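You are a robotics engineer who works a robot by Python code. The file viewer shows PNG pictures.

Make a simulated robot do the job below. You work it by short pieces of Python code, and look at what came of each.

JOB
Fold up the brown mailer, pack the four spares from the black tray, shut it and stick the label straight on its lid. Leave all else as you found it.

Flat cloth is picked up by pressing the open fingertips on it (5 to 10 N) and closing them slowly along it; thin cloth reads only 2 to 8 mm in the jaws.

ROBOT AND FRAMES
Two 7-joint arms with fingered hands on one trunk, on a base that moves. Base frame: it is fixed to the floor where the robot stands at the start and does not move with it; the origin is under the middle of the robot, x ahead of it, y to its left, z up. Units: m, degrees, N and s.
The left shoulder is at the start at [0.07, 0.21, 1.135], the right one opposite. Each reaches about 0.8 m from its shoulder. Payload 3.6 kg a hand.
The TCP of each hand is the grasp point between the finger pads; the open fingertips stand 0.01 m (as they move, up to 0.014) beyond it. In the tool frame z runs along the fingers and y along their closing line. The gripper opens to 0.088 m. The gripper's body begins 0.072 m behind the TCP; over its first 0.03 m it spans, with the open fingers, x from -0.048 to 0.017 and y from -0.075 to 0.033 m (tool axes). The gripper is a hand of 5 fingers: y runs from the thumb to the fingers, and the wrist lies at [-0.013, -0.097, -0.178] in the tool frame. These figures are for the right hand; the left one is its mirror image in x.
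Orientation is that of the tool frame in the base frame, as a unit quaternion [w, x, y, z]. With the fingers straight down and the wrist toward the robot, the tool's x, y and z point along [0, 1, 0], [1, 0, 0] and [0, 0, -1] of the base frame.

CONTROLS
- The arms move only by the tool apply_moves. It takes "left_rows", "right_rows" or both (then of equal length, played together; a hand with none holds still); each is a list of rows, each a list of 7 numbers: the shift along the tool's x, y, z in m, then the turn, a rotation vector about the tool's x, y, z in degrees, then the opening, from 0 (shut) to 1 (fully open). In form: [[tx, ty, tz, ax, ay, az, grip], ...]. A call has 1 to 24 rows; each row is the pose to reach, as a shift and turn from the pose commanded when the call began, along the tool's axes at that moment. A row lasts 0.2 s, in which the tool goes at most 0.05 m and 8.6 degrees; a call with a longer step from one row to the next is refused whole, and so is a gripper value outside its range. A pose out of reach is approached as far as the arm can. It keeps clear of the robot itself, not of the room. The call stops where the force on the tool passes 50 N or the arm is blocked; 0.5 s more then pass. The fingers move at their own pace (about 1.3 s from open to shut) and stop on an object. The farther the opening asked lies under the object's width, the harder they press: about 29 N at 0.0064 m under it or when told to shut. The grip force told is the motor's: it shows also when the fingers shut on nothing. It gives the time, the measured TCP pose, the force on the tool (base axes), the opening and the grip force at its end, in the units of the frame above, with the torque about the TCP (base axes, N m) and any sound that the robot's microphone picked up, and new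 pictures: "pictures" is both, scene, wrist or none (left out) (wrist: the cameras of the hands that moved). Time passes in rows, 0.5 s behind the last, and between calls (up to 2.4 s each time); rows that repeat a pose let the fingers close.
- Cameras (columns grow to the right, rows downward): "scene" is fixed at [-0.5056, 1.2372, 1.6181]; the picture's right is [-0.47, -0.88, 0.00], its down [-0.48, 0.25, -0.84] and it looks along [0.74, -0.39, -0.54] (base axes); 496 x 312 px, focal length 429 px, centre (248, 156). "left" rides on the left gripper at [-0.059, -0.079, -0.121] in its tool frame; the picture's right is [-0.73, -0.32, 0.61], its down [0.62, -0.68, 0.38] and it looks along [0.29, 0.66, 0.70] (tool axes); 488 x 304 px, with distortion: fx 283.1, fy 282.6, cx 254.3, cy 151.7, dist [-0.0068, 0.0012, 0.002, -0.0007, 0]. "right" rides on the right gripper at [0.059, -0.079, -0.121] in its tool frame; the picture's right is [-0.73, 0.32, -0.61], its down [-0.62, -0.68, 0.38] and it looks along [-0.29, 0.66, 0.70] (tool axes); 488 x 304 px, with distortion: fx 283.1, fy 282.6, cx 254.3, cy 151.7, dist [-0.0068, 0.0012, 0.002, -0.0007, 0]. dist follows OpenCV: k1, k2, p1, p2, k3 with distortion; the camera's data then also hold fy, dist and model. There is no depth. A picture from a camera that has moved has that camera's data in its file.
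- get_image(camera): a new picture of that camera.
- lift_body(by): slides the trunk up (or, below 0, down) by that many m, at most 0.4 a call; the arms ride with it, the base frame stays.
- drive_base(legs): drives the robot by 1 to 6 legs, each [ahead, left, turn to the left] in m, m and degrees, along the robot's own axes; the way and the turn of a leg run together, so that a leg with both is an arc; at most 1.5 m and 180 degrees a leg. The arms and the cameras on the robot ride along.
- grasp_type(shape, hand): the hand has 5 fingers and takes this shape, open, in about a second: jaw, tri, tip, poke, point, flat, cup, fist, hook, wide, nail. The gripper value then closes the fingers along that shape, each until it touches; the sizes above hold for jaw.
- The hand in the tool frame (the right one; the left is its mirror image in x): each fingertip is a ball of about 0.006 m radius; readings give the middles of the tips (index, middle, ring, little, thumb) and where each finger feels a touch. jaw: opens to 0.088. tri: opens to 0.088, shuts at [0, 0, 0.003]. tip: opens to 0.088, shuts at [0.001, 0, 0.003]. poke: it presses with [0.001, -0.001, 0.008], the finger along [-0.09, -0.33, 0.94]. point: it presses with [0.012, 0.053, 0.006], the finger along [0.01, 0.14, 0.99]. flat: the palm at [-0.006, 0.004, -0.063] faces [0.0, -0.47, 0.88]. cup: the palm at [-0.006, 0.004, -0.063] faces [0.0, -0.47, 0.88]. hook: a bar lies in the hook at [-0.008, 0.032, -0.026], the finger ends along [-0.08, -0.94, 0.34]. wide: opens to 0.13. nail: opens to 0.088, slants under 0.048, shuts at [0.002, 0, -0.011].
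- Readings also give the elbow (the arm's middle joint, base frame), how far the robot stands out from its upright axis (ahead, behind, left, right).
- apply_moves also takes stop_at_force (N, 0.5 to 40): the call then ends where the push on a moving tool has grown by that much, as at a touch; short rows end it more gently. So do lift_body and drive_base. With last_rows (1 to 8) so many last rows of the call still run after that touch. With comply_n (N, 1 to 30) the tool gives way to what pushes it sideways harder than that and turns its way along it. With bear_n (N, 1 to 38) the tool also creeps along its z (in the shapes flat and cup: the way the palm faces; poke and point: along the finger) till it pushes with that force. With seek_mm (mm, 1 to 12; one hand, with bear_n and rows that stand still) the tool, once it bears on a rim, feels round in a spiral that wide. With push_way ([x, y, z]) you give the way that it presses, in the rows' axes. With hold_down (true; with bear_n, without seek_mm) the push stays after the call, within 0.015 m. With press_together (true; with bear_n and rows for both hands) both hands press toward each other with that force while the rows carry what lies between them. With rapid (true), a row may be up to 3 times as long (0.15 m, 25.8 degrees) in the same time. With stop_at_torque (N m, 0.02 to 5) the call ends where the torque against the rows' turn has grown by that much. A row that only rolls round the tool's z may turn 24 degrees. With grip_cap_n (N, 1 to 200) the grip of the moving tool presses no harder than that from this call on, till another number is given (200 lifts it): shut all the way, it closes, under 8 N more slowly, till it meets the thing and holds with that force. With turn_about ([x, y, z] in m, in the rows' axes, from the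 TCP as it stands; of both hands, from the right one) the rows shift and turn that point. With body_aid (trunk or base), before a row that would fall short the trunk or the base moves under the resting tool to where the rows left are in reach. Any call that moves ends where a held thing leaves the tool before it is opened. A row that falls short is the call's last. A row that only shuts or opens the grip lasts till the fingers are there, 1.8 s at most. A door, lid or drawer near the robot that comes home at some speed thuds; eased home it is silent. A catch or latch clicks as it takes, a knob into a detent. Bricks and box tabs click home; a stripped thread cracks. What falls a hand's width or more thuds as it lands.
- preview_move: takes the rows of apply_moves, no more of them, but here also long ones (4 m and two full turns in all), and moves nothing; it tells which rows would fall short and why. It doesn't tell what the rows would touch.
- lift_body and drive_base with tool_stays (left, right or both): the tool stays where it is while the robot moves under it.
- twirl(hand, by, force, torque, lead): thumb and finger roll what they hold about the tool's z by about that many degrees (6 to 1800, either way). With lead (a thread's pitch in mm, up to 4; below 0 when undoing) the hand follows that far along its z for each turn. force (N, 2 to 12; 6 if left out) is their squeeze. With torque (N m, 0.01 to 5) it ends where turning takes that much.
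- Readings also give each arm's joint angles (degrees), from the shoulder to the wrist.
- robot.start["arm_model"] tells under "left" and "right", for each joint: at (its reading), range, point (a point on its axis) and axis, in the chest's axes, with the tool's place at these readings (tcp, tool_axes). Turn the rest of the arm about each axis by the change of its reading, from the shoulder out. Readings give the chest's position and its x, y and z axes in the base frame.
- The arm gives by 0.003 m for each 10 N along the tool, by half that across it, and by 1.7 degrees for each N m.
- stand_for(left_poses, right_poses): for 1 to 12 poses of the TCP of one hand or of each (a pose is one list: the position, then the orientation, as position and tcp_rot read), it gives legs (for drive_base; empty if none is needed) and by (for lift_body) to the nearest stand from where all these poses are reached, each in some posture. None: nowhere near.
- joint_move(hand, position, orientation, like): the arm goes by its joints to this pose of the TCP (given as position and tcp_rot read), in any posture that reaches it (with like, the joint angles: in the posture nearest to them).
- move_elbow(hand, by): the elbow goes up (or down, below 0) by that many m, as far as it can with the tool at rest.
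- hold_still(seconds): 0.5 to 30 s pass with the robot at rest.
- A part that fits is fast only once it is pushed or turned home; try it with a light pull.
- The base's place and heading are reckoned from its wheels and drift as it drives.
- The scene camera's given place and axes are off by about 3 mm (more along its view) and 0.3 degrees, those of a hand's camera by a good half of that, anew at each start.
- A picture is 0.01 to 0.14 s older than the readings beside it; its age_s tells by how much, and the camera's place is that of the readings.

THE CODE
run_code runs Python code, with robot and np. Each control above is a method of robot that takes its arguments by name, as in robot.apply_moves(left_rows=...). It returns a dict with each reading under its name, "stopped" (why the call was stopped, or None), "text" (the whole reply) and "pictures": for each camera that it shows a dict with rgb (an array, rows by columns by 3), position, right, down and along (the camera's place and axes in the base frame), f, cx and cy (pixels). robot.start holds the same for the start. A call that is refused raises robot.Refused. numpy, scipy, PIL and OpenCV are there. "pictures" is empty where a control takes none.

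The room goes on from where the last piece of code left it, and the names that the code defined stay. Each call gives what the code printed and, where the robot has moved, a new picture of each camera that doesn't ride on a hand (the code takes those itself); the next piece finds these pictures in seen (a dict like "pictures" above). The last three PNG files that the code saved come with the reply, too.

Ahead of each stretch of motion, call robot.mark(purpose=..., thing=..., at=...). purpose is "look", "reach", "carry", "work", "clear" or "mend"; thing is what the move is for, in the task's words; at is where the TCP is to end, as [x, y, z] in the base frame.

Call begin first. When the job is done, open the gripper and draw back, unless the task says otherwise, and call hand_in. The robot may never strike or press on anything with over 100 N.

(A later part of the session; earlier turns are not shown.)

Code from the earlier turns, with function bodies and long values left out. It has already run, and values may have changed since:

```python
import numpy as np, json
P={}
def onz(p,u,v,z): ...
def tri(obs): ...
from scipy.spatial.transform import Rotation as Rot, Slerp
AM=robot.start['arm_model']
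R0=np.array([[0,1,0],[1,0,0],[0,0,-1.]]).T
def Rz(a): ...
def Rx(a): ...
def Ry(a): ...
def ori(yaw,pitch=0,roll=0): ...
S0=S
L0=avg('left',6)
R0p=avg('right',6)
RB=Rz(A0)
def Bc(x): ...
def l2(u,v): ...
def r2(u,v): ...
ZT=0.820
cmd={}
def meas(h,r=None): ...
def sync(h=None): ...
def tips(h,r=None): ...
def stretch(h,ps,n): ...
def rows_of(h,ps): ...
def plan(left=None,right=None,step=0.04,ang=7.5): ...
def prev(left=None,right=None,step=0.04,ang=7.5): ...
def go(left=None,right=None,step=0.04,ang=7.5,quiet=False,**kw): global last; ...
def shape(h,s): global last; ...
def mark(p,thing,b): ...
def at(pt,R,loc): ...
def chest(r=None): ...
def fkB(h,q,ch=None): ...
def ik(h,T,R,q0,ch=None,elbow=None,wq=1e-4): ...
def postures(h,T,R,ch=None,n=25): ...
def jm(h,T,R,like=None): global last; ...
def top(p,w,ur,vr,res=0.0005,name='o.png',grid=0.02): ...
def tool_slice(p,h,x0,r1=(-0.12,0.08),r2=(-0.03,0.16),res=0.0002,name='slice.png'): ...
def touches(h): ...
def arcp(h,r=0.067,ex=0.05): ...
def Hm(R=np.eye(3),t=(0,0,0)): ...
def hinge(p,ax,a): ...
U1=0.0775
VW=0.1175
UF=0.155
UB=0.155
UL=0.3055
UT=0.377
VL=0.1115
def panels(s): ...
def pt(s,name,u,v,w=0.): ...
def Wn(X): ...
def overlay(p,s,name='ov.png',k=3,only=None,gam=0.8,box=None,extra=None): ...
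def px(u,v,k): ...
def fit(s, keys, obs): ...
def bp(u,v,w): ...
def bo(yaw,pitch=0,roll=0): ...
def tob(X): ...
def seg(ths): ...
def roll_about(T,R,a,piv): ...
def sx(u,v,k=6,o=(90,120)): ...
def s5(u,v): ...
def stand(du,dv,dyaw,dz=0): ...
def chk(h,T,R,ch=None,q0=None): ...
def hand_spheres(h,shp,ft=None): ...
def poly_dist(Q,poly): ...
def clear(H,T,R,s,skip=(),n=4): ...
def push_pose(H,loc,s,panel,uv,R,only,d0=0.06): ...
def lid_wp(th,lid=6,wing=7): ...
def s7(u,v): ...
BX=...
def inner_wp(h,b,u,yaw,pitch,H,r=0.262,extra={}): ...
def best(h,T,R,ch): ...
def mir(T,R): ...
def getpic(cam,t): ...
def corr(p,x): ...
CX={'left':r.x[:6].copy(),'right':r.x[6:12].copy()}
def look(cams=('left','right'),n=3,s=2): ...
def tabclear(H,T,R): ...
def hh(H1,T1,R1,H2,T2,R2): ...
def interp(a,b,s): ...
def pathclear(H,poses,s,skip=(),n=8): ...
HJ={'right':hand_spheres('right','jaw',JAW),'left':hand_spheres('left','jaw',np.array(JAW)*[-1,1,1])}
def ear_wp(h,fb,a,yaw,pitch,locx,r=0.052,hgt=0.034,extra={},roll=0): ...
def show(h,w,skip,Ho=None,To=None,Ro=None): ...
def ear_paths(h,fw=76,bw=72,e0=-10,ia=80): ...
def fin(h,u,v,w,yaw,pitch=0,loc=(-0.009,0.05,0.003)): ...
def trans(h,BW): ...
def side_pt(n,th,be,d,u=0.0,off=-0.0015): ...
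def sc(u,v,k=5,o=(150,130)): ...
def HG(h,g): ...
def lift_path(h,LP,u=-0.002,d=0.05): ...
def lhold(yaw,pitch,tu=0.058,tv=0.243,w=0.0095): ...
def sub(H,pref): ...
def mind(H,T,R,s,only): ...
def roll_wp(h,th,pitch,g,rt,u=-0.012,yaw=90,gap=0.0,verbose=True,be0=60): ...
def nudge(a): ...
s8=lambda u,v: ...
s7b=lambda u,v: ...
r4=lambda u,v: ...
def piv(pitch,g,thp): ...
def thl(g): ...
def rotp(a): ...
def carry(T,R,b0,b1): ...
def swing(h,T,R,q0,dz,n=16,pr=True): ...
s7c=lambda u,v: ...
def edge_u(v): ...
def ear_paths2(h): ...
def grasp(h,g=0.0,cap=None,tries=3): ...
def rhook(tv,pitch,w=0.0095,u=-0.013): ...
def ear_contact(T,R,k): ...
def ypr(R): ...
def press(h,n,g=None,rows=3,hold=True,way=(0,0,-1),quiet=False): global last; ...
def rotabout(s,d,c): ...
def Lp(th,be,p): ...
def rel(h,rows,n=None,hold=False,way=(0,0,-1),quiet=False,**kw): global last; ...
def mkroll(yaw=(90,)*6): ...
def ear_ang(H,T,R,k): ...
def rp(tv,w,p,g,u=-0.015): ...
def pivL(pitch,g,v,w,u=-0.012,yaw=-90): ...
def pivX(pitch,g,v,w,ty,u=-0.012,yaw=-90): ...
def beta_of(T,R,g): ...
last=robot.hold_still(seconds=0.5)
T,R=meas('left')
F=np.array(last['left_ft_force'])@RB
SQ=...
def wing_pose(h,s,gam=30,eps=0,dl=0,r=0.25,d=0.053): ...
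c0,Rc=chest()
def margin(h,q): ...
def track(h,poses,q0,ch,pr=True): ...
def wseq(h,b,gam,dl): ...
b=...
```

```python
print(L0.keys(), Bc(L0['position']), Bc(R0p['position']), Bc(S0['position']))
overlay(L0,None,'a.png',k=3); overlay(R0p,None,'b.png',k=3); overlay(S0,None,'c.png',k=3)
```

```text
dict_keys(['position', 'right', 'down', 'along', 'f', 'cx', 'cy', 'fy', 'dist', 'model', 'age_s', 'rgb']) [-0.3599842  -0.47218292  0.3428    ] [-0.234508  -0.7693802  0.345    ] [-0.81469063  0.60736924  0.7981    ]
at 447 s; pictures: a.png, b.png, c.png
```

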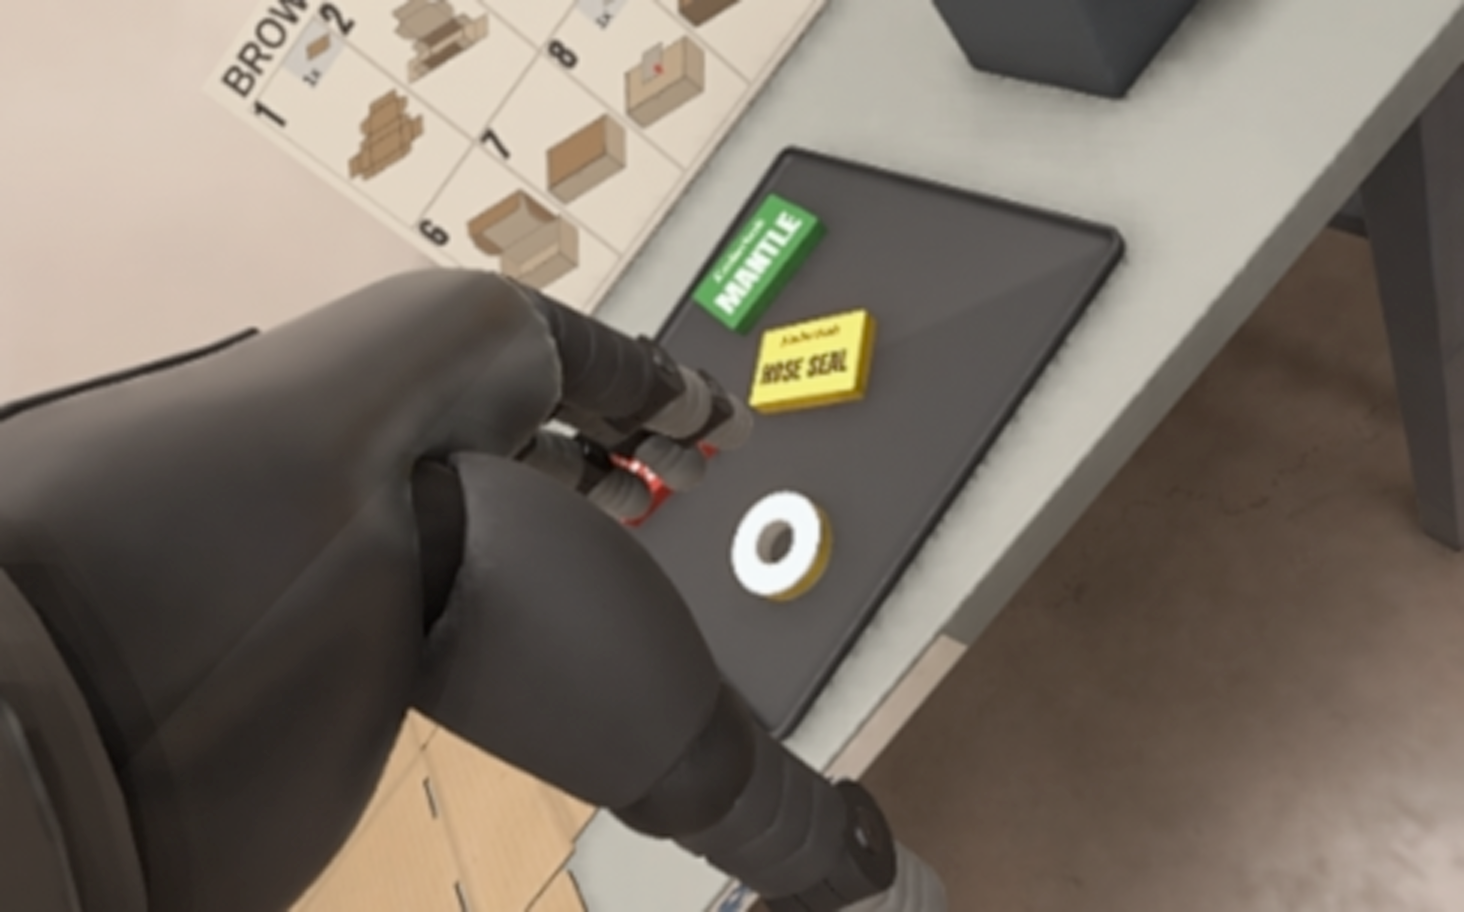

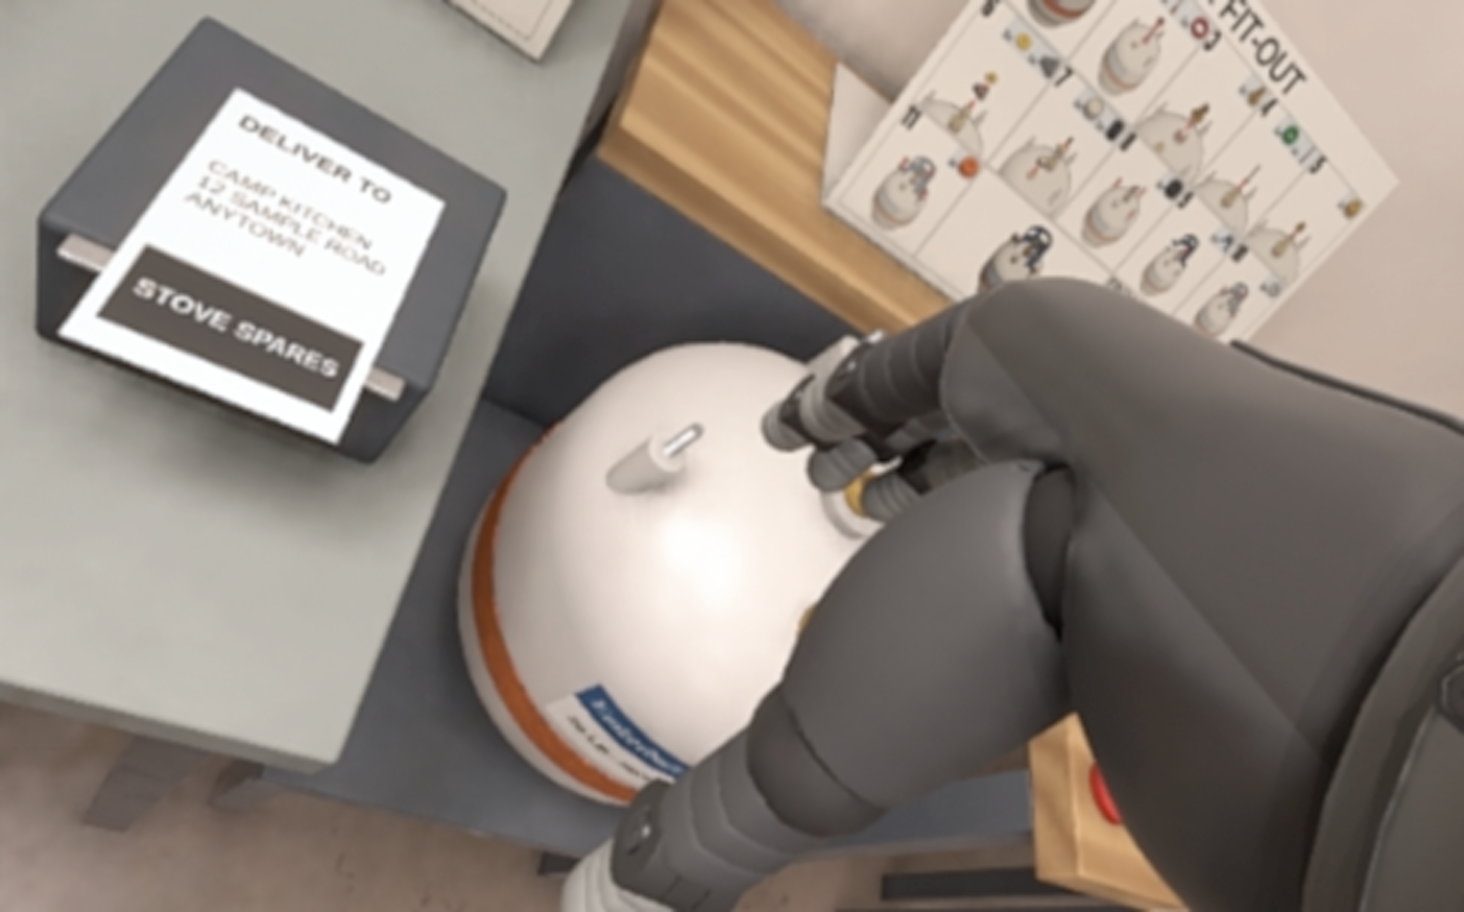

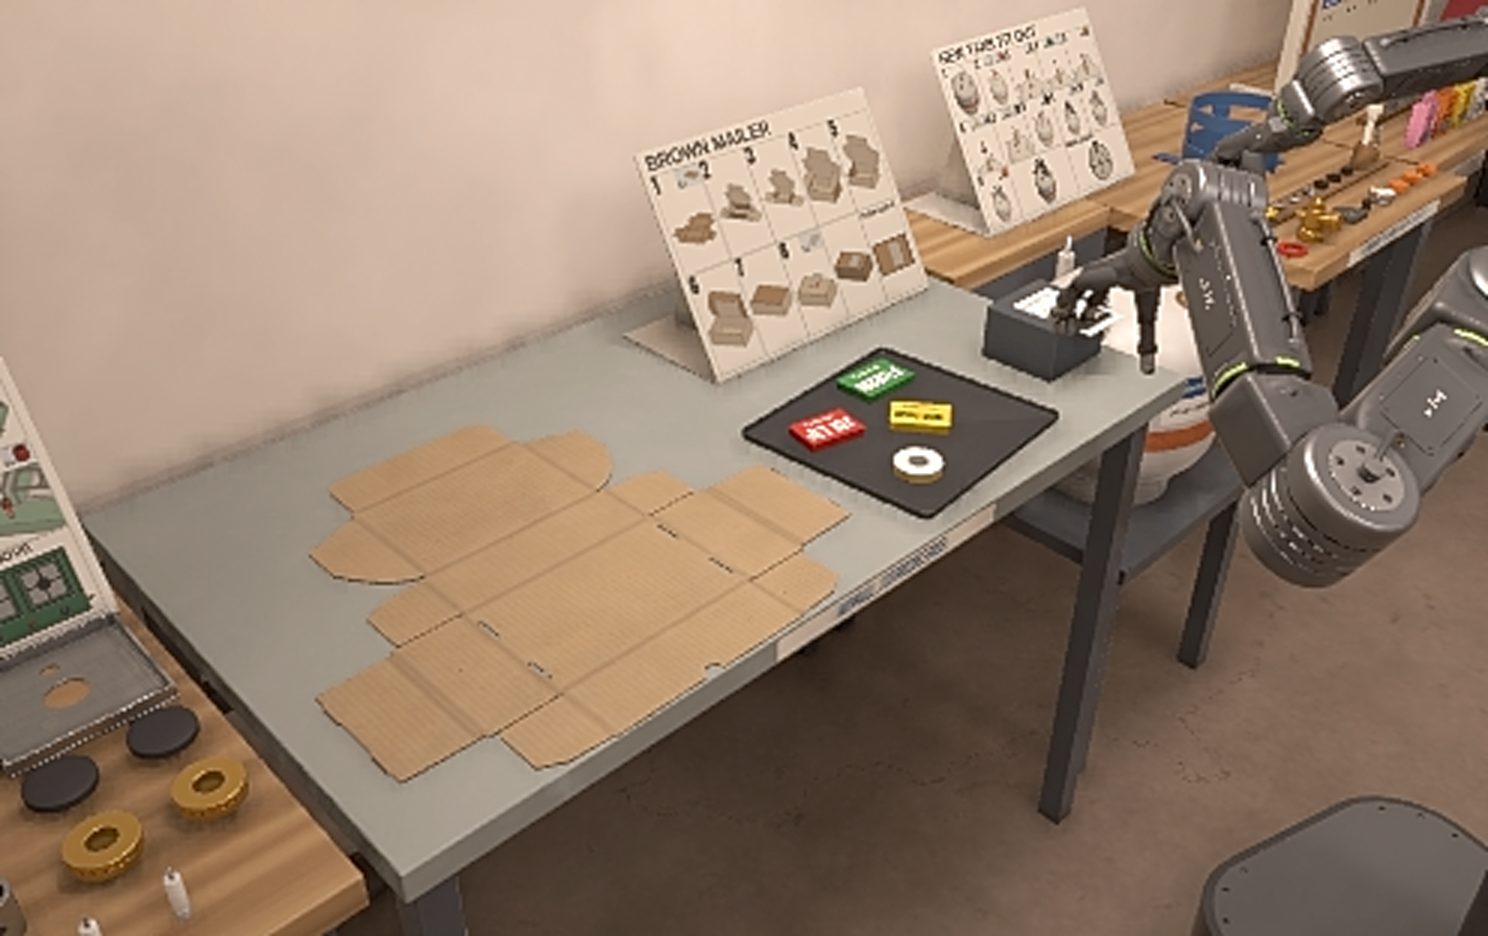

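```python
def on_w(p,uv,w): return Bc(onz(p,uv[0],uv[1],ZT+w))
for nm,a,b in (('tape',(778,543),(918,461)),('mantle',(754,258),(876,376)),('hose',(810,357),(921,412))):
    X,e=tri([(L0,*px(*a,3)),(S0,*px(*b,3))]); print(nm,Bc(X).round(4),e)
def rect(p,pts,w,k=3):
    X=np.array([on_w(p,px(*q,k) if not isinstance(q,np.ndarray) else q,w) for q in pts]); c=X.mean(0)
    e1=((X[1]-X[0])+(X[2]-X[3]))/2; e2=((X[3]-X[0])+(X[2]-X[1]))/2
    print('c',c.round(4),'L',np.linalg.norm(e1).round(4),'ang',np.degrees(np.arctan2(e1[1],e1[0])).round(1),'W',np.linalg.norm(e2).round(4),'ang',np.degrees(np.arctan2(e2[1],e2[0])).round(1)); return X
for w in (0.016,):
    rect(L0,[(693,293),(771,194),(815,213),(737,329)],w); rect(L0,[(767,319),(866,309),(856,392),(750,406)],w)
    rect(S0,[(789,426),(841,408),(865,423),(812,443)],w)
    print([on_w(L0,px(*q,3),w).round(3) for q in ((732,556),(822,528),(785,491),(770,596))])
top(L0,0.016,(-0.16,0.2),(-0.66,-0.28),name='a.png'); top(S0,0.016,(-0.16,0.2),(-0.66,-0.28),name='b.png')
```

```text
tape [-0.0667 -0.3996  0.0134] [0.003, 0.003]
mantle [ 0.1016 -0.5204  0.0123] [0.0026, 0.0026]
hose [ 0.0013 -0.4885  0.0131] [0.0034, 0.0034]
c [ 0.0936 -0.5195  0.016 ] L 0.0847 ang -89.1 W 0.0564 ang 179.8
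c [-0.0045 -0.4879  0.016 ] L 0.0729 ang -148.0 W 0.0551 ang 127.9
c [ 0.0622 -0.384   0.016 ] L 0.0787 ang -99.9 W 0.0455 ang 170.6
[array([-0.053, -0.378,  0.016]), array([-0.09 , -0.422,  0.016]), array([-0.055, -0.423,  0.016]), array([-0.091, -0.379,  0.016])]
Traceback (most recent call last):
  File "code193", line 13, in <module>
    top(L0,0.016,(-0.16,0.2),(-0.66,-0.28),name='a.png'); top(S0,0.016,(-0.16,0.2),(-0.66,-0.28),name='b.png')
    ~~~^^^^^^^^^^^^^^^^^^^^^^^^^^^^^^^^^^^^^^^^^^^^^^^^^
  File "code16", line 2, in top
    def top(p,w,ur,vr,res=0.0005,name='o.png',grid=0.02): return ortho(p,ZT+w,OB[:2],A0,ur,vr,res=res,grid=grid,name=name)
                                                                 ~~~~~^^^^^^^^^^^^^^^^^^^^^^^^^^^^^^^^^^^^^^^^^^^^^^^^^^^^
  File "code3", line 9, in ortho
    A,B=np.meshgrid(a,b,indexing='ij'); c,s=np.cos(np.radians(ang)),np.sin(np.radians(ang))
                                                   ~~~~~~~~~~^^^^^
ValueError: setting an array element with a sequence. The requested array has an inhomogeneous shape after 1 dimensions. The detected shape was (3,) + inhomogeneous part.
at 447 s; pictures: none, as the robot has not moved
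```

```python
A0=float(np.degrees(np.arctan2(RB[1,0],RB[0,0]))); print(A0)
top(L0,0.015,(-0.16,0.2),(-0.66,-0.28),name='a.png'); top(S0,0.015,(-0.16,0.2),(-0.66,-0.28),name='b.png')
print(CX)
```

```text
16.45
{'left': array([ 3.18678236, -1.98027925, -0.89017531,  0.07083931,  0.02309725,
       -0.0246113 ]), 'right': array([ 2.01059627,  2.13852477, -4.97875418, -0.10206033,  0.01675126,
        0.09795151])}
at 447 s; pictures: a.png, b.png
```

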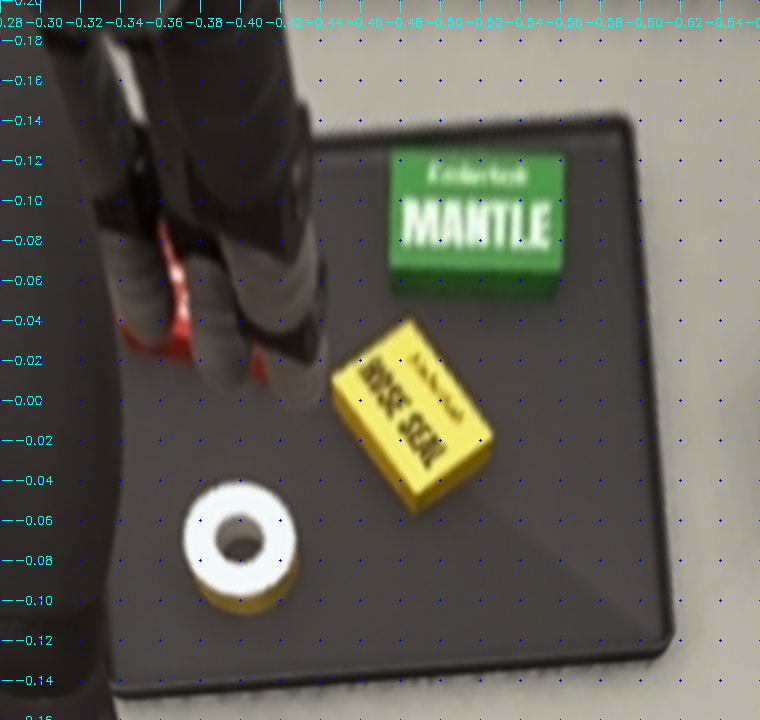

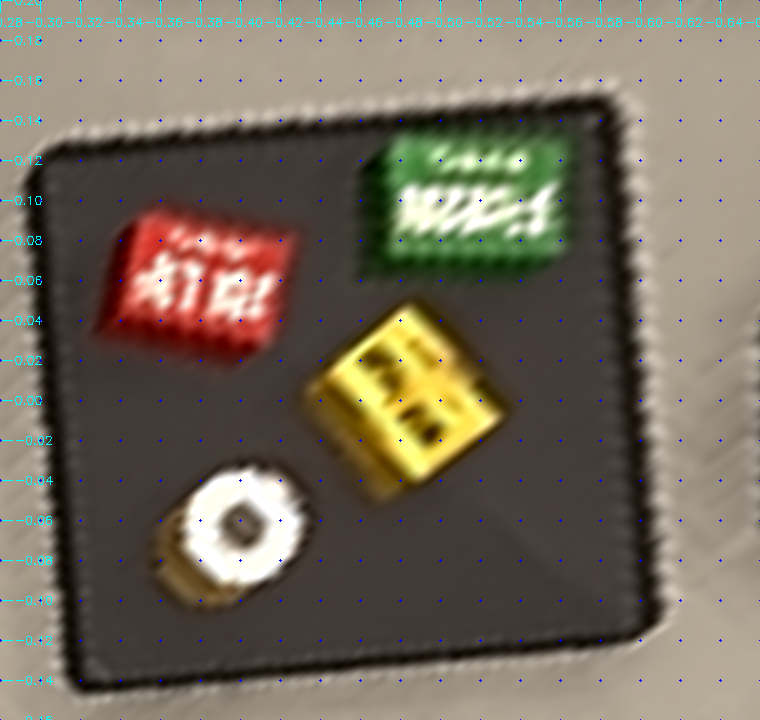

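```python
for nm,(u,v,y) in dict(J=(0.06,-0.384,-10),M=(0.098,-0.52,0),H=(0.0,-0.488,32),T=(-0.067,-0.4,60)).items():
    print(nm,[best('right',np.array([u,v,0.013]),ori(y,0),(c0+[0,0,dz],Rc)) for dz in (0,-0.06,-0.12)])
for nm,(u,v,y) in dict(J=(0.028,-0.05,0),M=(0.022,0.055,0),H=(-0.035,-0.042,90),T=(-0.039,0.05,90)).items():
    print('place',nm,[best('right',np.array([u-0.055,v,0.013]),ori(y,0),(c0+[0,0,dz],Rc)) for dz in (0,-0.06,-0.12)])
T,R=meas('left'); F=np.array(last['left_ft_force'])@RB; cmd['left']=(T-R@((R.T@F)*np.array([0.00015,0.00015,0.0003])),R)
T,R=meas('right'); F=np.array(last['right_ft_force'])@RB; cmd['right']=(T-R@((R.T@F)*np.array([0.00015,0.00015,0.0003])),R)
Rup=[(bp(-0.01,-0.04,0.04),bo(90,1),1.0),(bp(-0.018,-0.045,0.085),bo(86,1),0.9),(bp(-0.03,-0.07,0.115),bo(76,1),0.85)]
pathclear(HJ['right'],[cmd['right']]+Rup,BX)
```

```text
J ['43 [20, 41, -41, 66, 27, -32, 35]', '37 [18, 47, -35, 80, 29, -42, 36]', '29 [16, 51, -30, 91, 32, -51, 36]']
M ['none', '29 [36, 35, -5, 31, 58, -43, -44]', '34 [30, 46, -19, 52, 63, -46, -24]']
H ['32 [26, 45, -35, 34, -69, 46, 93]', '26 [13, 47, -10, 57, 86, -55, -68]', '23 [8, 54, -6, 70, 86, -58, -58]']
T ['29 [15, 56, -45, 63, -65, 46, 85]', '18 [15, 66, -47, 78, -64, 44, 95]', '14 [-6, 55, -2, 88, 90, -66, -71]']
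place J ['23 [5, 9, -42, 87, -17, -57, 49]', '13 [-7, -9, -20, 100, -22, -61, 18]', '8 [-6, -9, -22, 110, -22, -73, 17]']
place M ['19 [12, -2, -54, 74, -24, -62, 61]', '11 [5, -6, -44, 87, -27, -69, 47]', '6 [-1, -15, -36, 98, -32, -74, 32]']
place H ['36 [29, 30, -71, 84, -109, 44, 125]', '33 [35, 35, -74, 96, 69, -47, -43]', '29 [41, 39, -75, 107, 69, -52, -35]']
place T ['36 [30, 16, -73, 77, 61, -45, -45]', '33 [37, 21, -79, 90, 60, -48, -32]', '27 [43, 24, -79, 101, 61, -53, -23]']
  seg 0 (-0.0065, 'base', 'th_1.0', [-0.001, -0.093, -0.002]) tab (-0.0055, 'th_1.0')
  seg 1 (0.0087, 'iR', 'th_0.8', [-0.018, -0.201, -0.02]) tab (0.0316, 'th_1.0')
  seg 2 (0.0071, 'iR', 'th_1.0', [-0.027, -0.196, -0.013]) tab (0.0766, 'th_1.0')
at 447 s; pictures: none, as the robot has not moved
```

```python
Rup=[(bp(-0.006,-0.038,0.03),bo(90,1),0.9),(bp(-0.012,-0.034,0.075),bo(86,2),0.75),(bp(-0.03,-0.04,0.13),bo(70,5),0.6)]
pathclear(HG('right',0.85),[cmd['right']]+Rup,BX)
go(left=[(cmd['left'][0],cmd['left'][1],0.0)],grip_cap_n=14,quiet=True)
mark('clear','mailer floor',Rup[-1][0])
go(right=Rup,step=0.022,ang=6)
look(('left','right','scene')); overlay(P['right'],BX,'b.png',k=2); overlay(P['scene'],BX,'c.png',k=6,box=(130,120,290,280)); overlay(P['left'],BX,'a.png',k=2)
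```

```text
seg 0 (-0.0065, 'base', 'th_1.0', [-0.001, -0.086, -0.001]) tab (-0.0065, 'th_1.0')
  seg 1 (0.0164, 'base', 'th_1.0', [-0.006, -0.081, 0.023]) tab (0.0194, 'th_1.0')
  seg 2 (0.0235, 'iR', 'th_0.8', [-0.016, -0.197, -0.034]) tab (0.0636, 'th_1.0')
t 452.5 stopped: None
  left T [-0.0972  0.1192  0.0285] ypr [-81.    0.5  -0.3] F [-0.8 -3.  10.9] w 0.01 ff 14.6 q [27, 47, -73, 96, 73, -34, -46] elb [-0.26  0.42  0.35]
  right T [-0.0949 -0.0402  0.1283] ypr [78.4  4.5  0. ] F [-0.1 -1.2 -0.1] w 0.0528 ff 0.0 q [29, 41, -66, 112, 59, -48, -25] elb [-0.27 -0.39  0.34]
  | left_touch: [[-0.0058, 0.0068, 0.003], [0.0084, 0.0066, 0.002], [0.0223, 0.007, -0.0024], [0.0357, 0.0075, -0.0102], [0.0004, -0.0027, 0.0008]]
  | right joints allow a turn about the tool's z of: [100.0, -200.0]
at 452 s; pictures: scene, b.png, c.png, a.png
```

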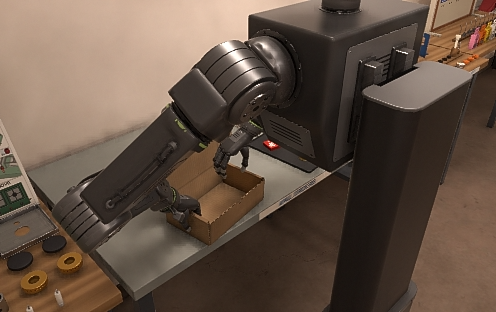

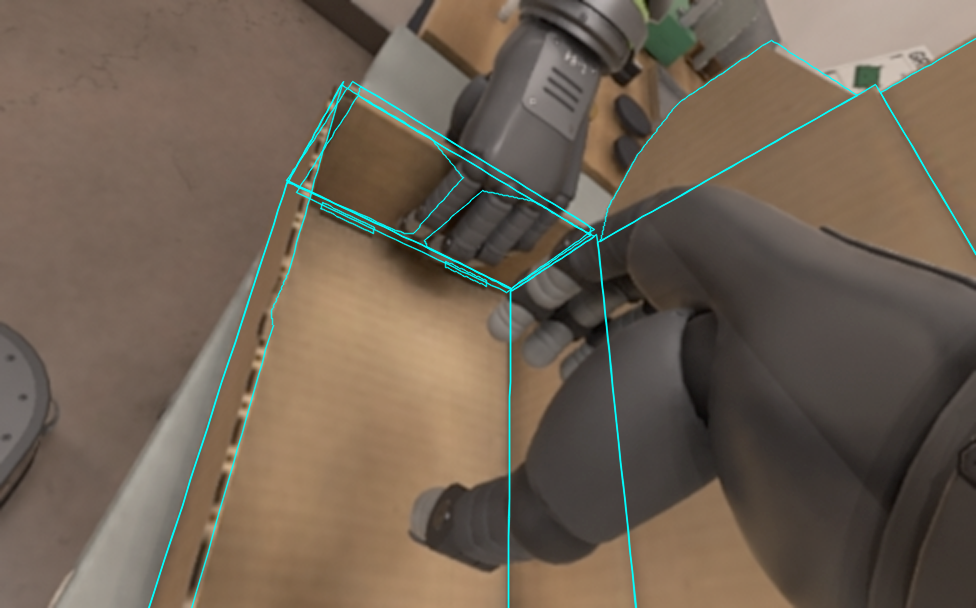

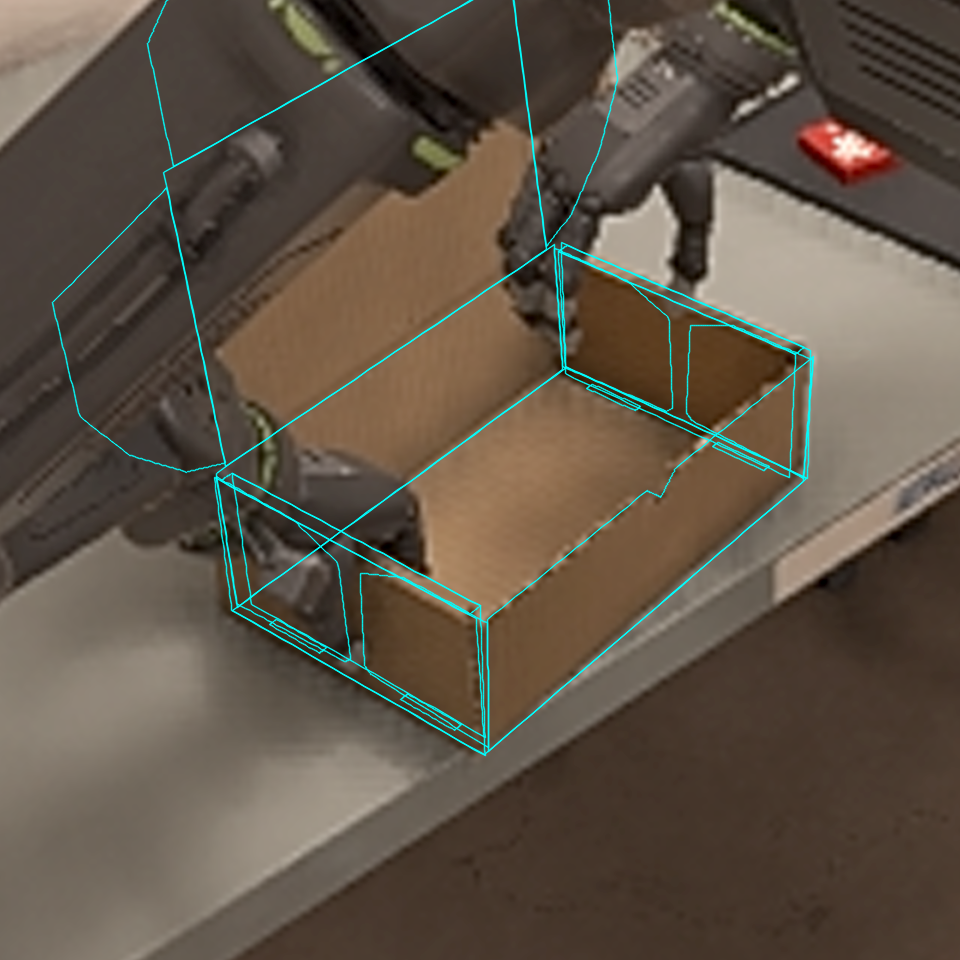

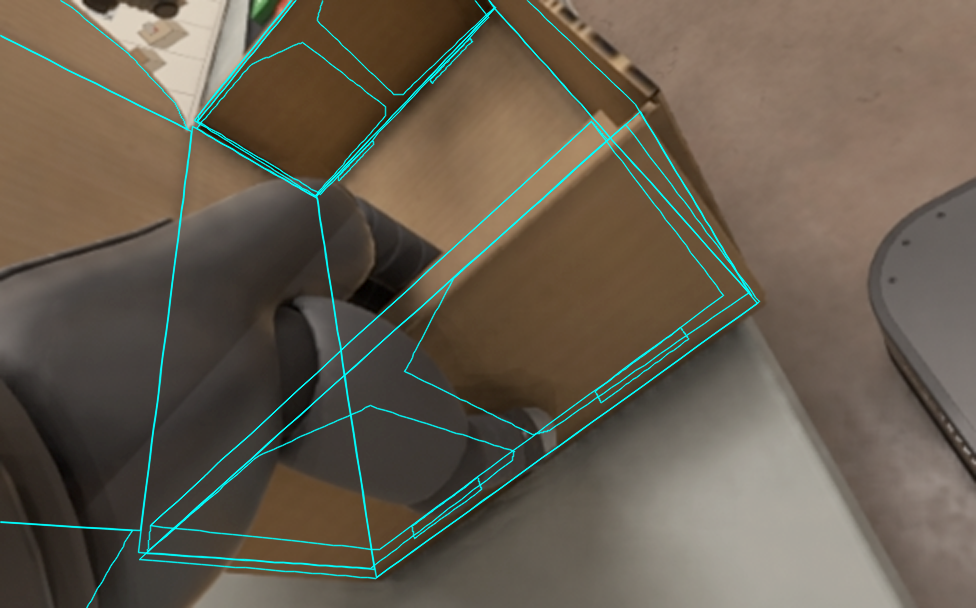

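```python
B1=dict(BX,u=-0.052,v=0.0,yaw=0.0)
def tuck_pose(s,pitch,a=0.046,v=-0.005,yaw=0):
    R=ori(s['yaw']+yaw,pitch); return at(pt(s,'tuck',UL+a,v,-0.0015),R,[0,0,0.003]),R
TP=[(88,-4,0,15),(89,-1,6,26),(90,2,14,37),(90,3,24,45),(90,2,36,51),(90,1,50,56),(90,0,65,61),(90,0,78,66)]
TW=[tuck_pose(dict(B1,back=b_,lid=l_,tuck=t_),p_) for b_,l_,t_,p_ in TP]
Th=(TW[0][0]-TW[0][1][:,2]*0.055,TW[0][1])
Rgo=[(np.array([-0.085,-0.035,0.2]),ori(50,8)),(np.array([-0.045,-0.02,0.3]),ori(18,12)),Th]
pathclear(HG('right',0.6),[cmd['right']]+Rgo,B1)
o_=track('right',Rgo+TW,last['right_joint angles'],(c0,Rc))
prev(right=Rgo+TW,step=0.04)
```

```text
seg 0 (0.0465, 'front', 'th_1.0', [-0.194, -0.073, 0.036]) tab (0.115, 'th_1.0')
  seg 1 (0.0517, 'tuck', 'f2_0.9', [0.383, -0.031, 0.058]) tab (0.1834, 'th_1.0')
  seg 2 (0.0173, 'tuck', 'f1_1.0', [0.395, -0.016, 0.014]) tab (0.2812, 'th_1.0')
     [16, 37, -50, 128, 29, -62, 12] 0.0 [-0.31 -0.38  0.31] T [-0.085 -0.035  0.2  ]
     [84, 32, -107, 135, 23, -80, 95] 0.0002 [-0.13 -0.36  0.52] T [-0.045 -0.02   0.3  ]
     [103, 17, -116, 119, 38, -80, 115] 0.0 [-0.1  -0.28  0.6 ] T [ 0.035 -0.005  0.332]
     [96, 15, -121, 112, 31, -77, 117] 0.0 [-0.09 -0.27  0.57] T [ 0.049 -0.005  0.279]
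     [110, -3, -141, 118, 29, -80, 147] 0.0 [-0.1  -0.18  0.64] T [ 0.029 -0.005  0.28 ]
     [118, -17, -146, 120, 36, -80, 160] 0.0413 [-0.12 -0.11  0.67] T [ 0.007 -0.005  0.278]
     [121, -22, -146, 121, 41, -80, 164] 0.0764 [-0.14 -0.09  0.68] T [-0.004 -0.005  0.275]
     [122, -22, -146, 122, 40, -80, 164] 0.1037 [-0.14 -0.09  0.68] T [-0.009 -0.005  0.27 ]
     [121, -22, -146, 121, 40, -80, 164] 0.1287 [-0.14 -0.09  0.68] T [-0.014 -0.005  0.263]
     [120, -22, -146, 121, 39, -80, 163] 0.1547 [-0.14 -0.09  0.67] T [-0.018 -0.005  0.253]
     [119, -22, -146, 120, 39, -80, 162] 0.181 [-0.14 -0.09  0.67] T [-0.022 -0.005  0.243]
24 rows; right hand would fall short: row 17, 18, 19, 20, 21, 22, 23, 24 (row 17: joint 3, 6 at its end (1 is at the shoulder); short by 0.004 m and 2.0 degrees; another posture of the arm reaches the last pose; with body_aid the robot looks for a place from which the rows are in reach)
right fingertips at the last pose, as now bent (base frame): [[0.441, 0.887, 1.088], [0.444, 0.873, 1.088], [0.446, 0.859, 1.091], [0.441, 0.844, 1.096], [0.416, 0.874, 1.03]]
at 452 s; pictures: scene
```

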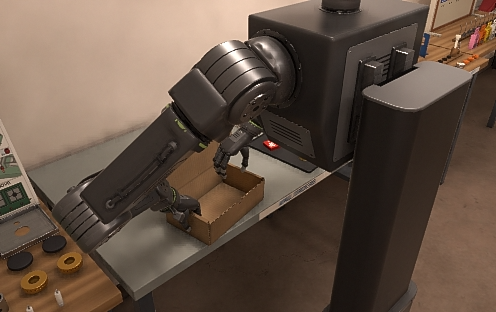

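```python
def tuck_pose(s,pitch,a=0.046,v=-0.07,roll=30,yaw=0):
    R=Rz(s['yaw'])@Ry(-pitch)@Rz(yaw)@Rx(roll)@R0; return at(pt(s,'tuck',UL+a,v,-0.0015),R,[0,0,0.003]),R
for dz in (0,-0.06):
  for v,roll in ((-0.07,20),(-0.07,40),(-0.08,55),(-0.03,45)):
    TW=[tuck_pose(dict(B1,back=b_,lid=l_,tuck=t_),p_,v=v,roll=roll) for b_,l_,t_,p_ in TP]
    ch=(c0+[0,0,dz],Rc)
    o_=track('right',TW,[16,37,-50,128,29,-62,12],ch,pr=False)
    print(dz,v,roll,[int(margin('right',q)) for q,e,el in o_],[round(e,3) for q,e,el in o_][::3],o_[0][0].round(),o_[-1][0].round())
```

```text
0 -0.07 20 [10, 17, 14, 16, 19, 22, 24, 20] [np.float64(0.0), np.float64(0.0), np.float64(0.0)] [ 16.  21. -30. 121.  11. -70.  44.] [-25.  -3. -11. 112. -35.  19.  37.]
0 -0.07 40 [26, 22, 21, 22, 25, 28, 33, 38] [np.float64(0.0), np.float64(0.0), np.float64(0.0)] [ 11.  24. -22. 117.  33. -51.  40.] [-12.  26. -28. 106.  12.  25.  21.]
0 -0.08 55 [33, 30, 29, 31, 34, 37, 41, 38] [np.float64(0.0), np.float64(0.0), np.float64(0.0)] [  9.  30. -21. 110.  58. -36.  29.] [ 10.  44. -55.  97.  35.  43.  21.]
0 -0.03 45 [29, 25, 24, 26, 28, 31, 36, 41] [np.float64(0.0), np.float64(0.0), np.float64(0.0)] [ 11.  19. -24. 115.  32. -48.  40.] [ -7.  25. -34. 103.  13.  26.  21.]
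-0.06 -0.07 20 [1, 11, 7, 7, 9, 11, 15, 20] [np.float64(0.0), np.float64(0.0), np.float64(0.0)] [ 26.  23. -32. 126.  16. -80.  49.] [-24.   2. -15. 124. -50.   6.  54.]
-0.06 -0.07 40 [19, 15, 12, 13, 15, 18, 21, 25] [np.float64(0.0), np.float64(0.0), np.float64(0.0)] [ 17.  25. -21. 123.  34. -61.  45.] [-13.  27. -24. 118.  10.  13.  24.]
-0.06 -0.08 55 [26, 22, 20, 21, 23, 26, 30, 33] [np.float64(0.0), np.float64(0.0), np.float64(0.0)] [ 12.  29. -17. 117.  54. -46.  38.] [  6.  47. -46. 110.  37.  32.  20.]
-0.06 -0.03 45 [22, 18, 15, 16, 18, 21, 24, 28] [np.float64(0.0), np.float64(0.0), np.float64(0.0)] [ 16.  19. -23. 121.  32. -59.  46.] [ -8.  25. -30. 115.  11.  14.  24.]
at 452 s; pictures: none, as the robot has not moved
```

```python
T,R=meas('left'); F=np.array(last['left_ft_force'])@RB; cmd['left']=(T-R@((R.T@F)*np.array([0.00015,0.00015,0.0003])),R); sync('right')
La=(T+[0,0,0.0005],R); Lb=carry(La[0],La[1],BX,B1)
Lm=carry(La[0],La[1],BX,dict(u=(BX['u']+B1['u'])/2,v=(BX['v']+B1['v'])/2,yaw=BX['yaw']/2))
TW=[tuck_pose(dict(B1,back=b_,lid=l_,tuck=t_),p_,v=-0.04,roll=40) for b_,l_,t_,p_ in TP]
Th=(TW[0][0]+Ry(-15)@np.array([0,-0.02,0.058]),TW[0][1])
Rgo=[(np.array([-0.085,-0.06,0.2]),Ry(-6)@Rz(48)@Rx(14)@R0,0.6),(np.array([-0.045,-0.07,0.305]),Ry(-12)@Rz(16)@Rx(32)@R0,0.6),Th+(0.6,)]
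pathclear(HG('right',0.7),[cmd['right']]+Rgo,B1)
prev(left=[La+(0.0,0.001),Lm+(0.0,0.003),Lb+(0.0,0.003)],right=Rgo,step=0.03)
mark('carry','mailer',Lb[0])
go(left=[La+(0.0,0.002),Lm+(0.0,0.003),Lb+(0.0,0.003)],right=Rgo,step=0.03,ang=6)
press('left',9,0.0)
BX.update(B1)
look(('left','right','scene')); overlay(P['right'],BX,'b.png',k=2); overlay(P['scene'],BX,'c.png',k=6,box=(130,120,290,280)); overlay(P['left'],BX,'a.png',k=2)
```

```text
seg 0 (0.0443, 'front', 'th_1.0', [-0.193, -0.076, 0.033]) tab (0.114, 'th_1.0')
  seg 1 (0.0442, 'tuck', 'f3_1.0', [0.375, -0.095, 0.05]) tab (0.186, 'th_1.0')
  seg 2 (0.0101, 'tuck', 'f2_1.0', [0.392, -0.077, 0.006]) tab (0.2868, 'th_1.0')
16 rows; every row is in reach
left fingertips at the last pose, as now bent (base frame): [[0.35, 0.972, 0.846], [0.364, 0.977, 0.847], [0.377, 0.979, 0.85], [0.39, 0.985, 0.86], [0.35, 0.99, 0.848]]
right fingertips at the last pose, as now bent (base frame): [[0.526, 0.852, 1.162], [0.531, 0.842, 1.154], [0.537, 0.831, 1.148], [0.543, 0.815, 1.147], [0.468, 0.831, 1.143]]
t 456.2 stopped: None
  left T [-0.0623  0.1213  0.0307] ypr [-89.2   0.4  -0.4] F [-0.4 -0.5  1.8] w 0.0089 ff 13.5 q [32, 42, -72, 86, 86, -42, -64] elb [-0.24  0.39  0.35]
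  right T [ 0.0346 -0.0588  0.3342] ypr [12.  18.9 38.3] F [0.1 0.5 0.2] w 0.0533 ff 0.1 q [20, 34, -30, 127, 30, -57, 58] elb [-0.29 -0.37  0.31]
  | left_touch: [[-0.006, 0.0075, 0.0036], [0.0091, 0.006, 0.0026], -, -, [-0.0002, -0.0027, 0.0017]]
  | left joints allow a turn about the tool's z of: [160.0, -140.0]
  | right joints allow a turn about the tool's z of: [30.0, -40.0]
t 456.9 stopped: None
  left T [-0.0623  0.1206  0.0297] ypr [-89.3   0.4  -0.4] F [ 0.5 -0.1  7.7] w 0.0089 ff 14.2 q [32, 42, -72, 86, 86, -42, -64] elb [-0.24  0.39  0.35]
  | left_mean force: [0.31, 0.23, 4.58]
  | left_still pressing with: 9
  | left_touch: [[-0.0051, 0.0073, 0.003], [0.009, 0.0057, 0.002], -, -, [-0.0004, -0.0037, 0.0018]]
  | right_mean force: [-0.15, -0.16, -0.16]
  | left joints allow a turn about the tool's z of: [150.0, -140.0]
at 457 s; pictures: scene, b.png, c.png, a.png
```

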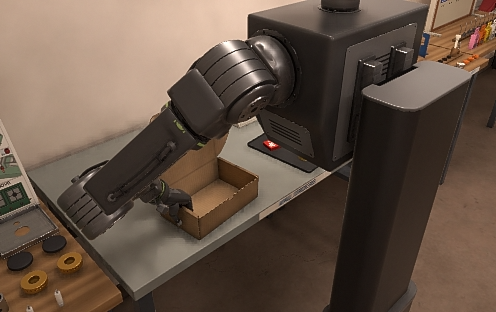

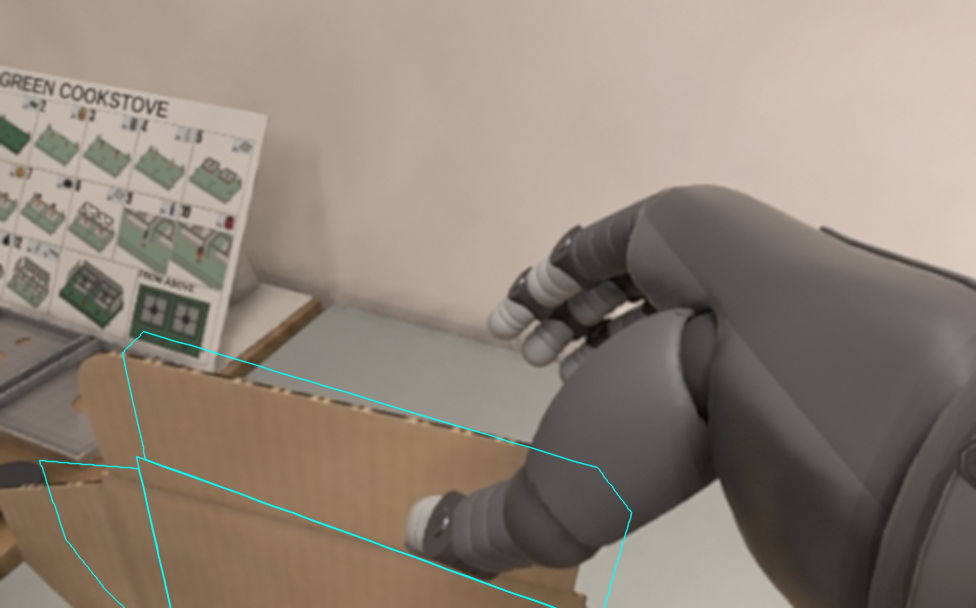

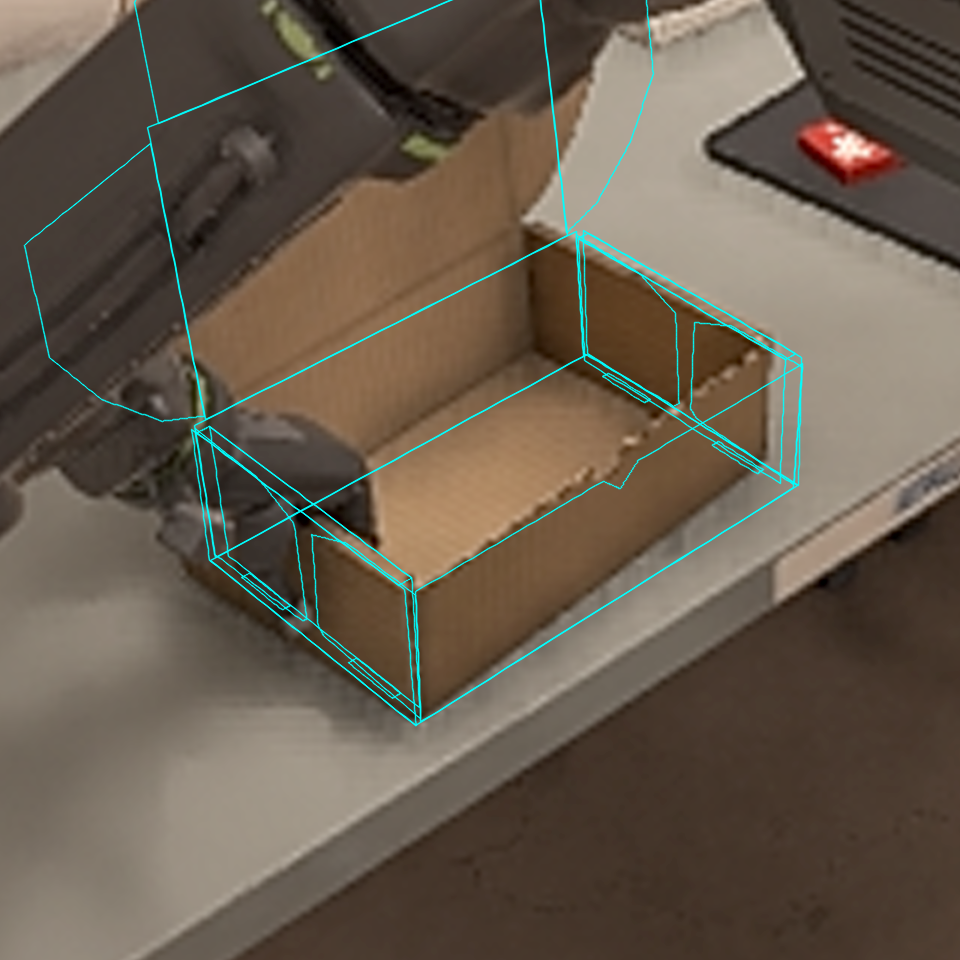

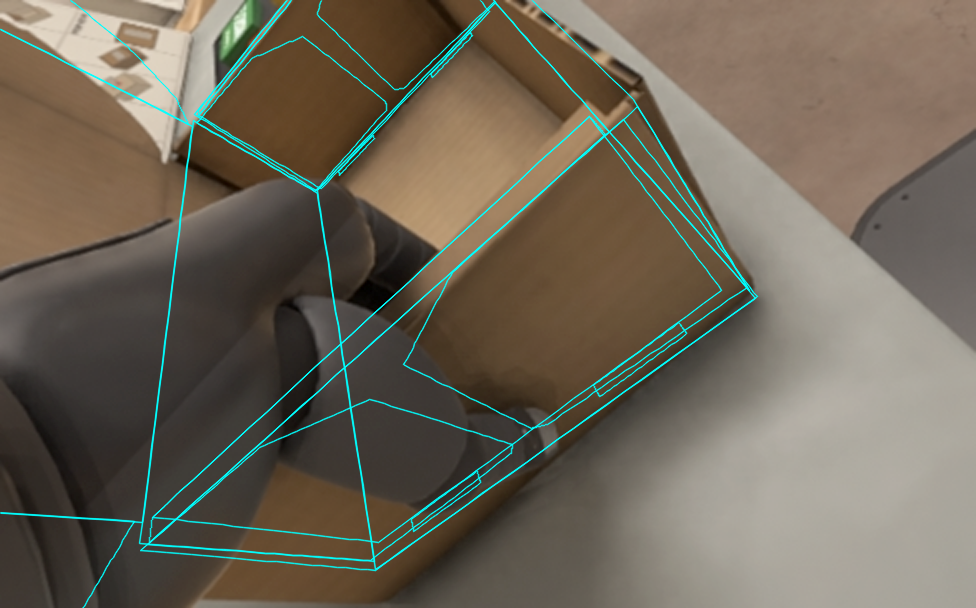

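```python
S_,L_,R_=P['scene'],P['left'],P['right']; o=(130,120)
obs=[(S_,sc(420,717,6,o),'front',(-U1,VW+0.003,-0.003)),(S_,sc(769,457,6,o),'front',(-U1,-VW-0.003,-0.003)),(S_,sc(770,337,6,o),'front',(-UF,-VW,-0.002)),(S_,sc(419,587,6,o),'front',(-UF,VW,-0.002)),(S_,sc(521,226,6,o),'back',(UB,-VW)),(S_,sc(532,352,6,o),'base',(U1,-0.113)),
(L_,px(757,293,2),'base',(-0.078,0.1225,-0.003)),(L_,px(386,598,2),'base',(0.078,0.1225,-0.003)),(L_,px(476,48,2),'base',(-U1,-0.113)),(L_,px(640,88,2),'front',(-UF,VW,-0.003)),
(R_,px(150,362,2),'tuck',(UT,0.09),(UT,-0.09)),(R_,px(500,437,2),'tuck',(UT,0.09),(UT,-0.09)),(R_,px(86,430,2),'tuck',(UL,0.106),(UT,0.106)),(R_,px(103,478,2),'lid',(UL,0.108)),(R_,px(583,597,2),'lid',(UL,-0.108))]
s2=fit(dict(BX,u=-0.04,yaw=6),['u','v','yaw','front','back','lid'],obs)
overlay(P['right'],s2,'b.png',k=2); overlay(P['scene'],s2,'c.png',k=6,box=(130,120,290,280)); overlay(P['left'],s2,'a.png',k=2)
for ub,yw in ((s2['u'],s2['yaw']),(-0.052,0),(-0.052,-2)):
  for h in ('left','right'):
    b=dict(s2,u=ub,yaw=yw,v=0.0); ps=wseq(h,b,30,15); sg=1 if h=='left' else -1
    o_=track(h,ps[4::-1],[20,40,-45,115,40*sg,-60,-45*sg],(c0,Rc),pr=False); print(ub,yw,h,[int(margin(h,q)) for q,e,el in o_],[round(float(e),3) for q,e,el in o_],o_[-1][0].round())
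```

```text
{'u': -0.0415, 'v': 0.0038, 'yaw': 5.0015, 'front': 87.1272, 'back': 88.6811, 'lid': -0.0978} res [ 0.9  1.2  1.   1.5  1.3  1.2  0.9  0.2  2.2 -0.3  0.7 -0.  -0.4  2.2
  0.8  3.5 -2.8 -7.3 -3.6 -3.7  0.8 -1.8 -0.5 -1.8 -4.6 -2.1  0.4]
-0.0415 5.0015 left [10, 19, 22, 18, 9] [0.0, 0.0, 0.0, 0.0, 0.0] [  31.   46.  -43.   96.   85.  -71. -116.]
-0.0415 5.0015 right [24, 31, 28, 19, 9] [0.0, 0.0, 0.0, 0.0, 0.0] [  51.   41.  -65.   81.   97.  -71. -130.]
-0.052 0 left [13, 20, 21, 15, 6] [0.0, 0.0, 0.0, 0.0, 0.0] [  33.   44.  -44.   93.   87.  -74. -121.]
-0.052 0 right [21, 26, 33, 26, 16] [0.0, 0.0, 0.0, 0.0, 0.0] [  49.   47.  -67.   90.   97.  -64. -123.]
-0.052 -2 left [13, 21, 20, 13, 5] [0.0, 0.0, 0.0, 0.0, 0.0] [  35.   43.  -45.   91.   87.  -76. -124.]
-0.052 -2 right [20, 25, 31, 28, 18] [0.0, 0.0, 0.0, 0.0, 0.0] [  49.   49.  -68.   93.   97.  -62. -120.]
at 457 s; pictures: b.png, c.png, a.png
```

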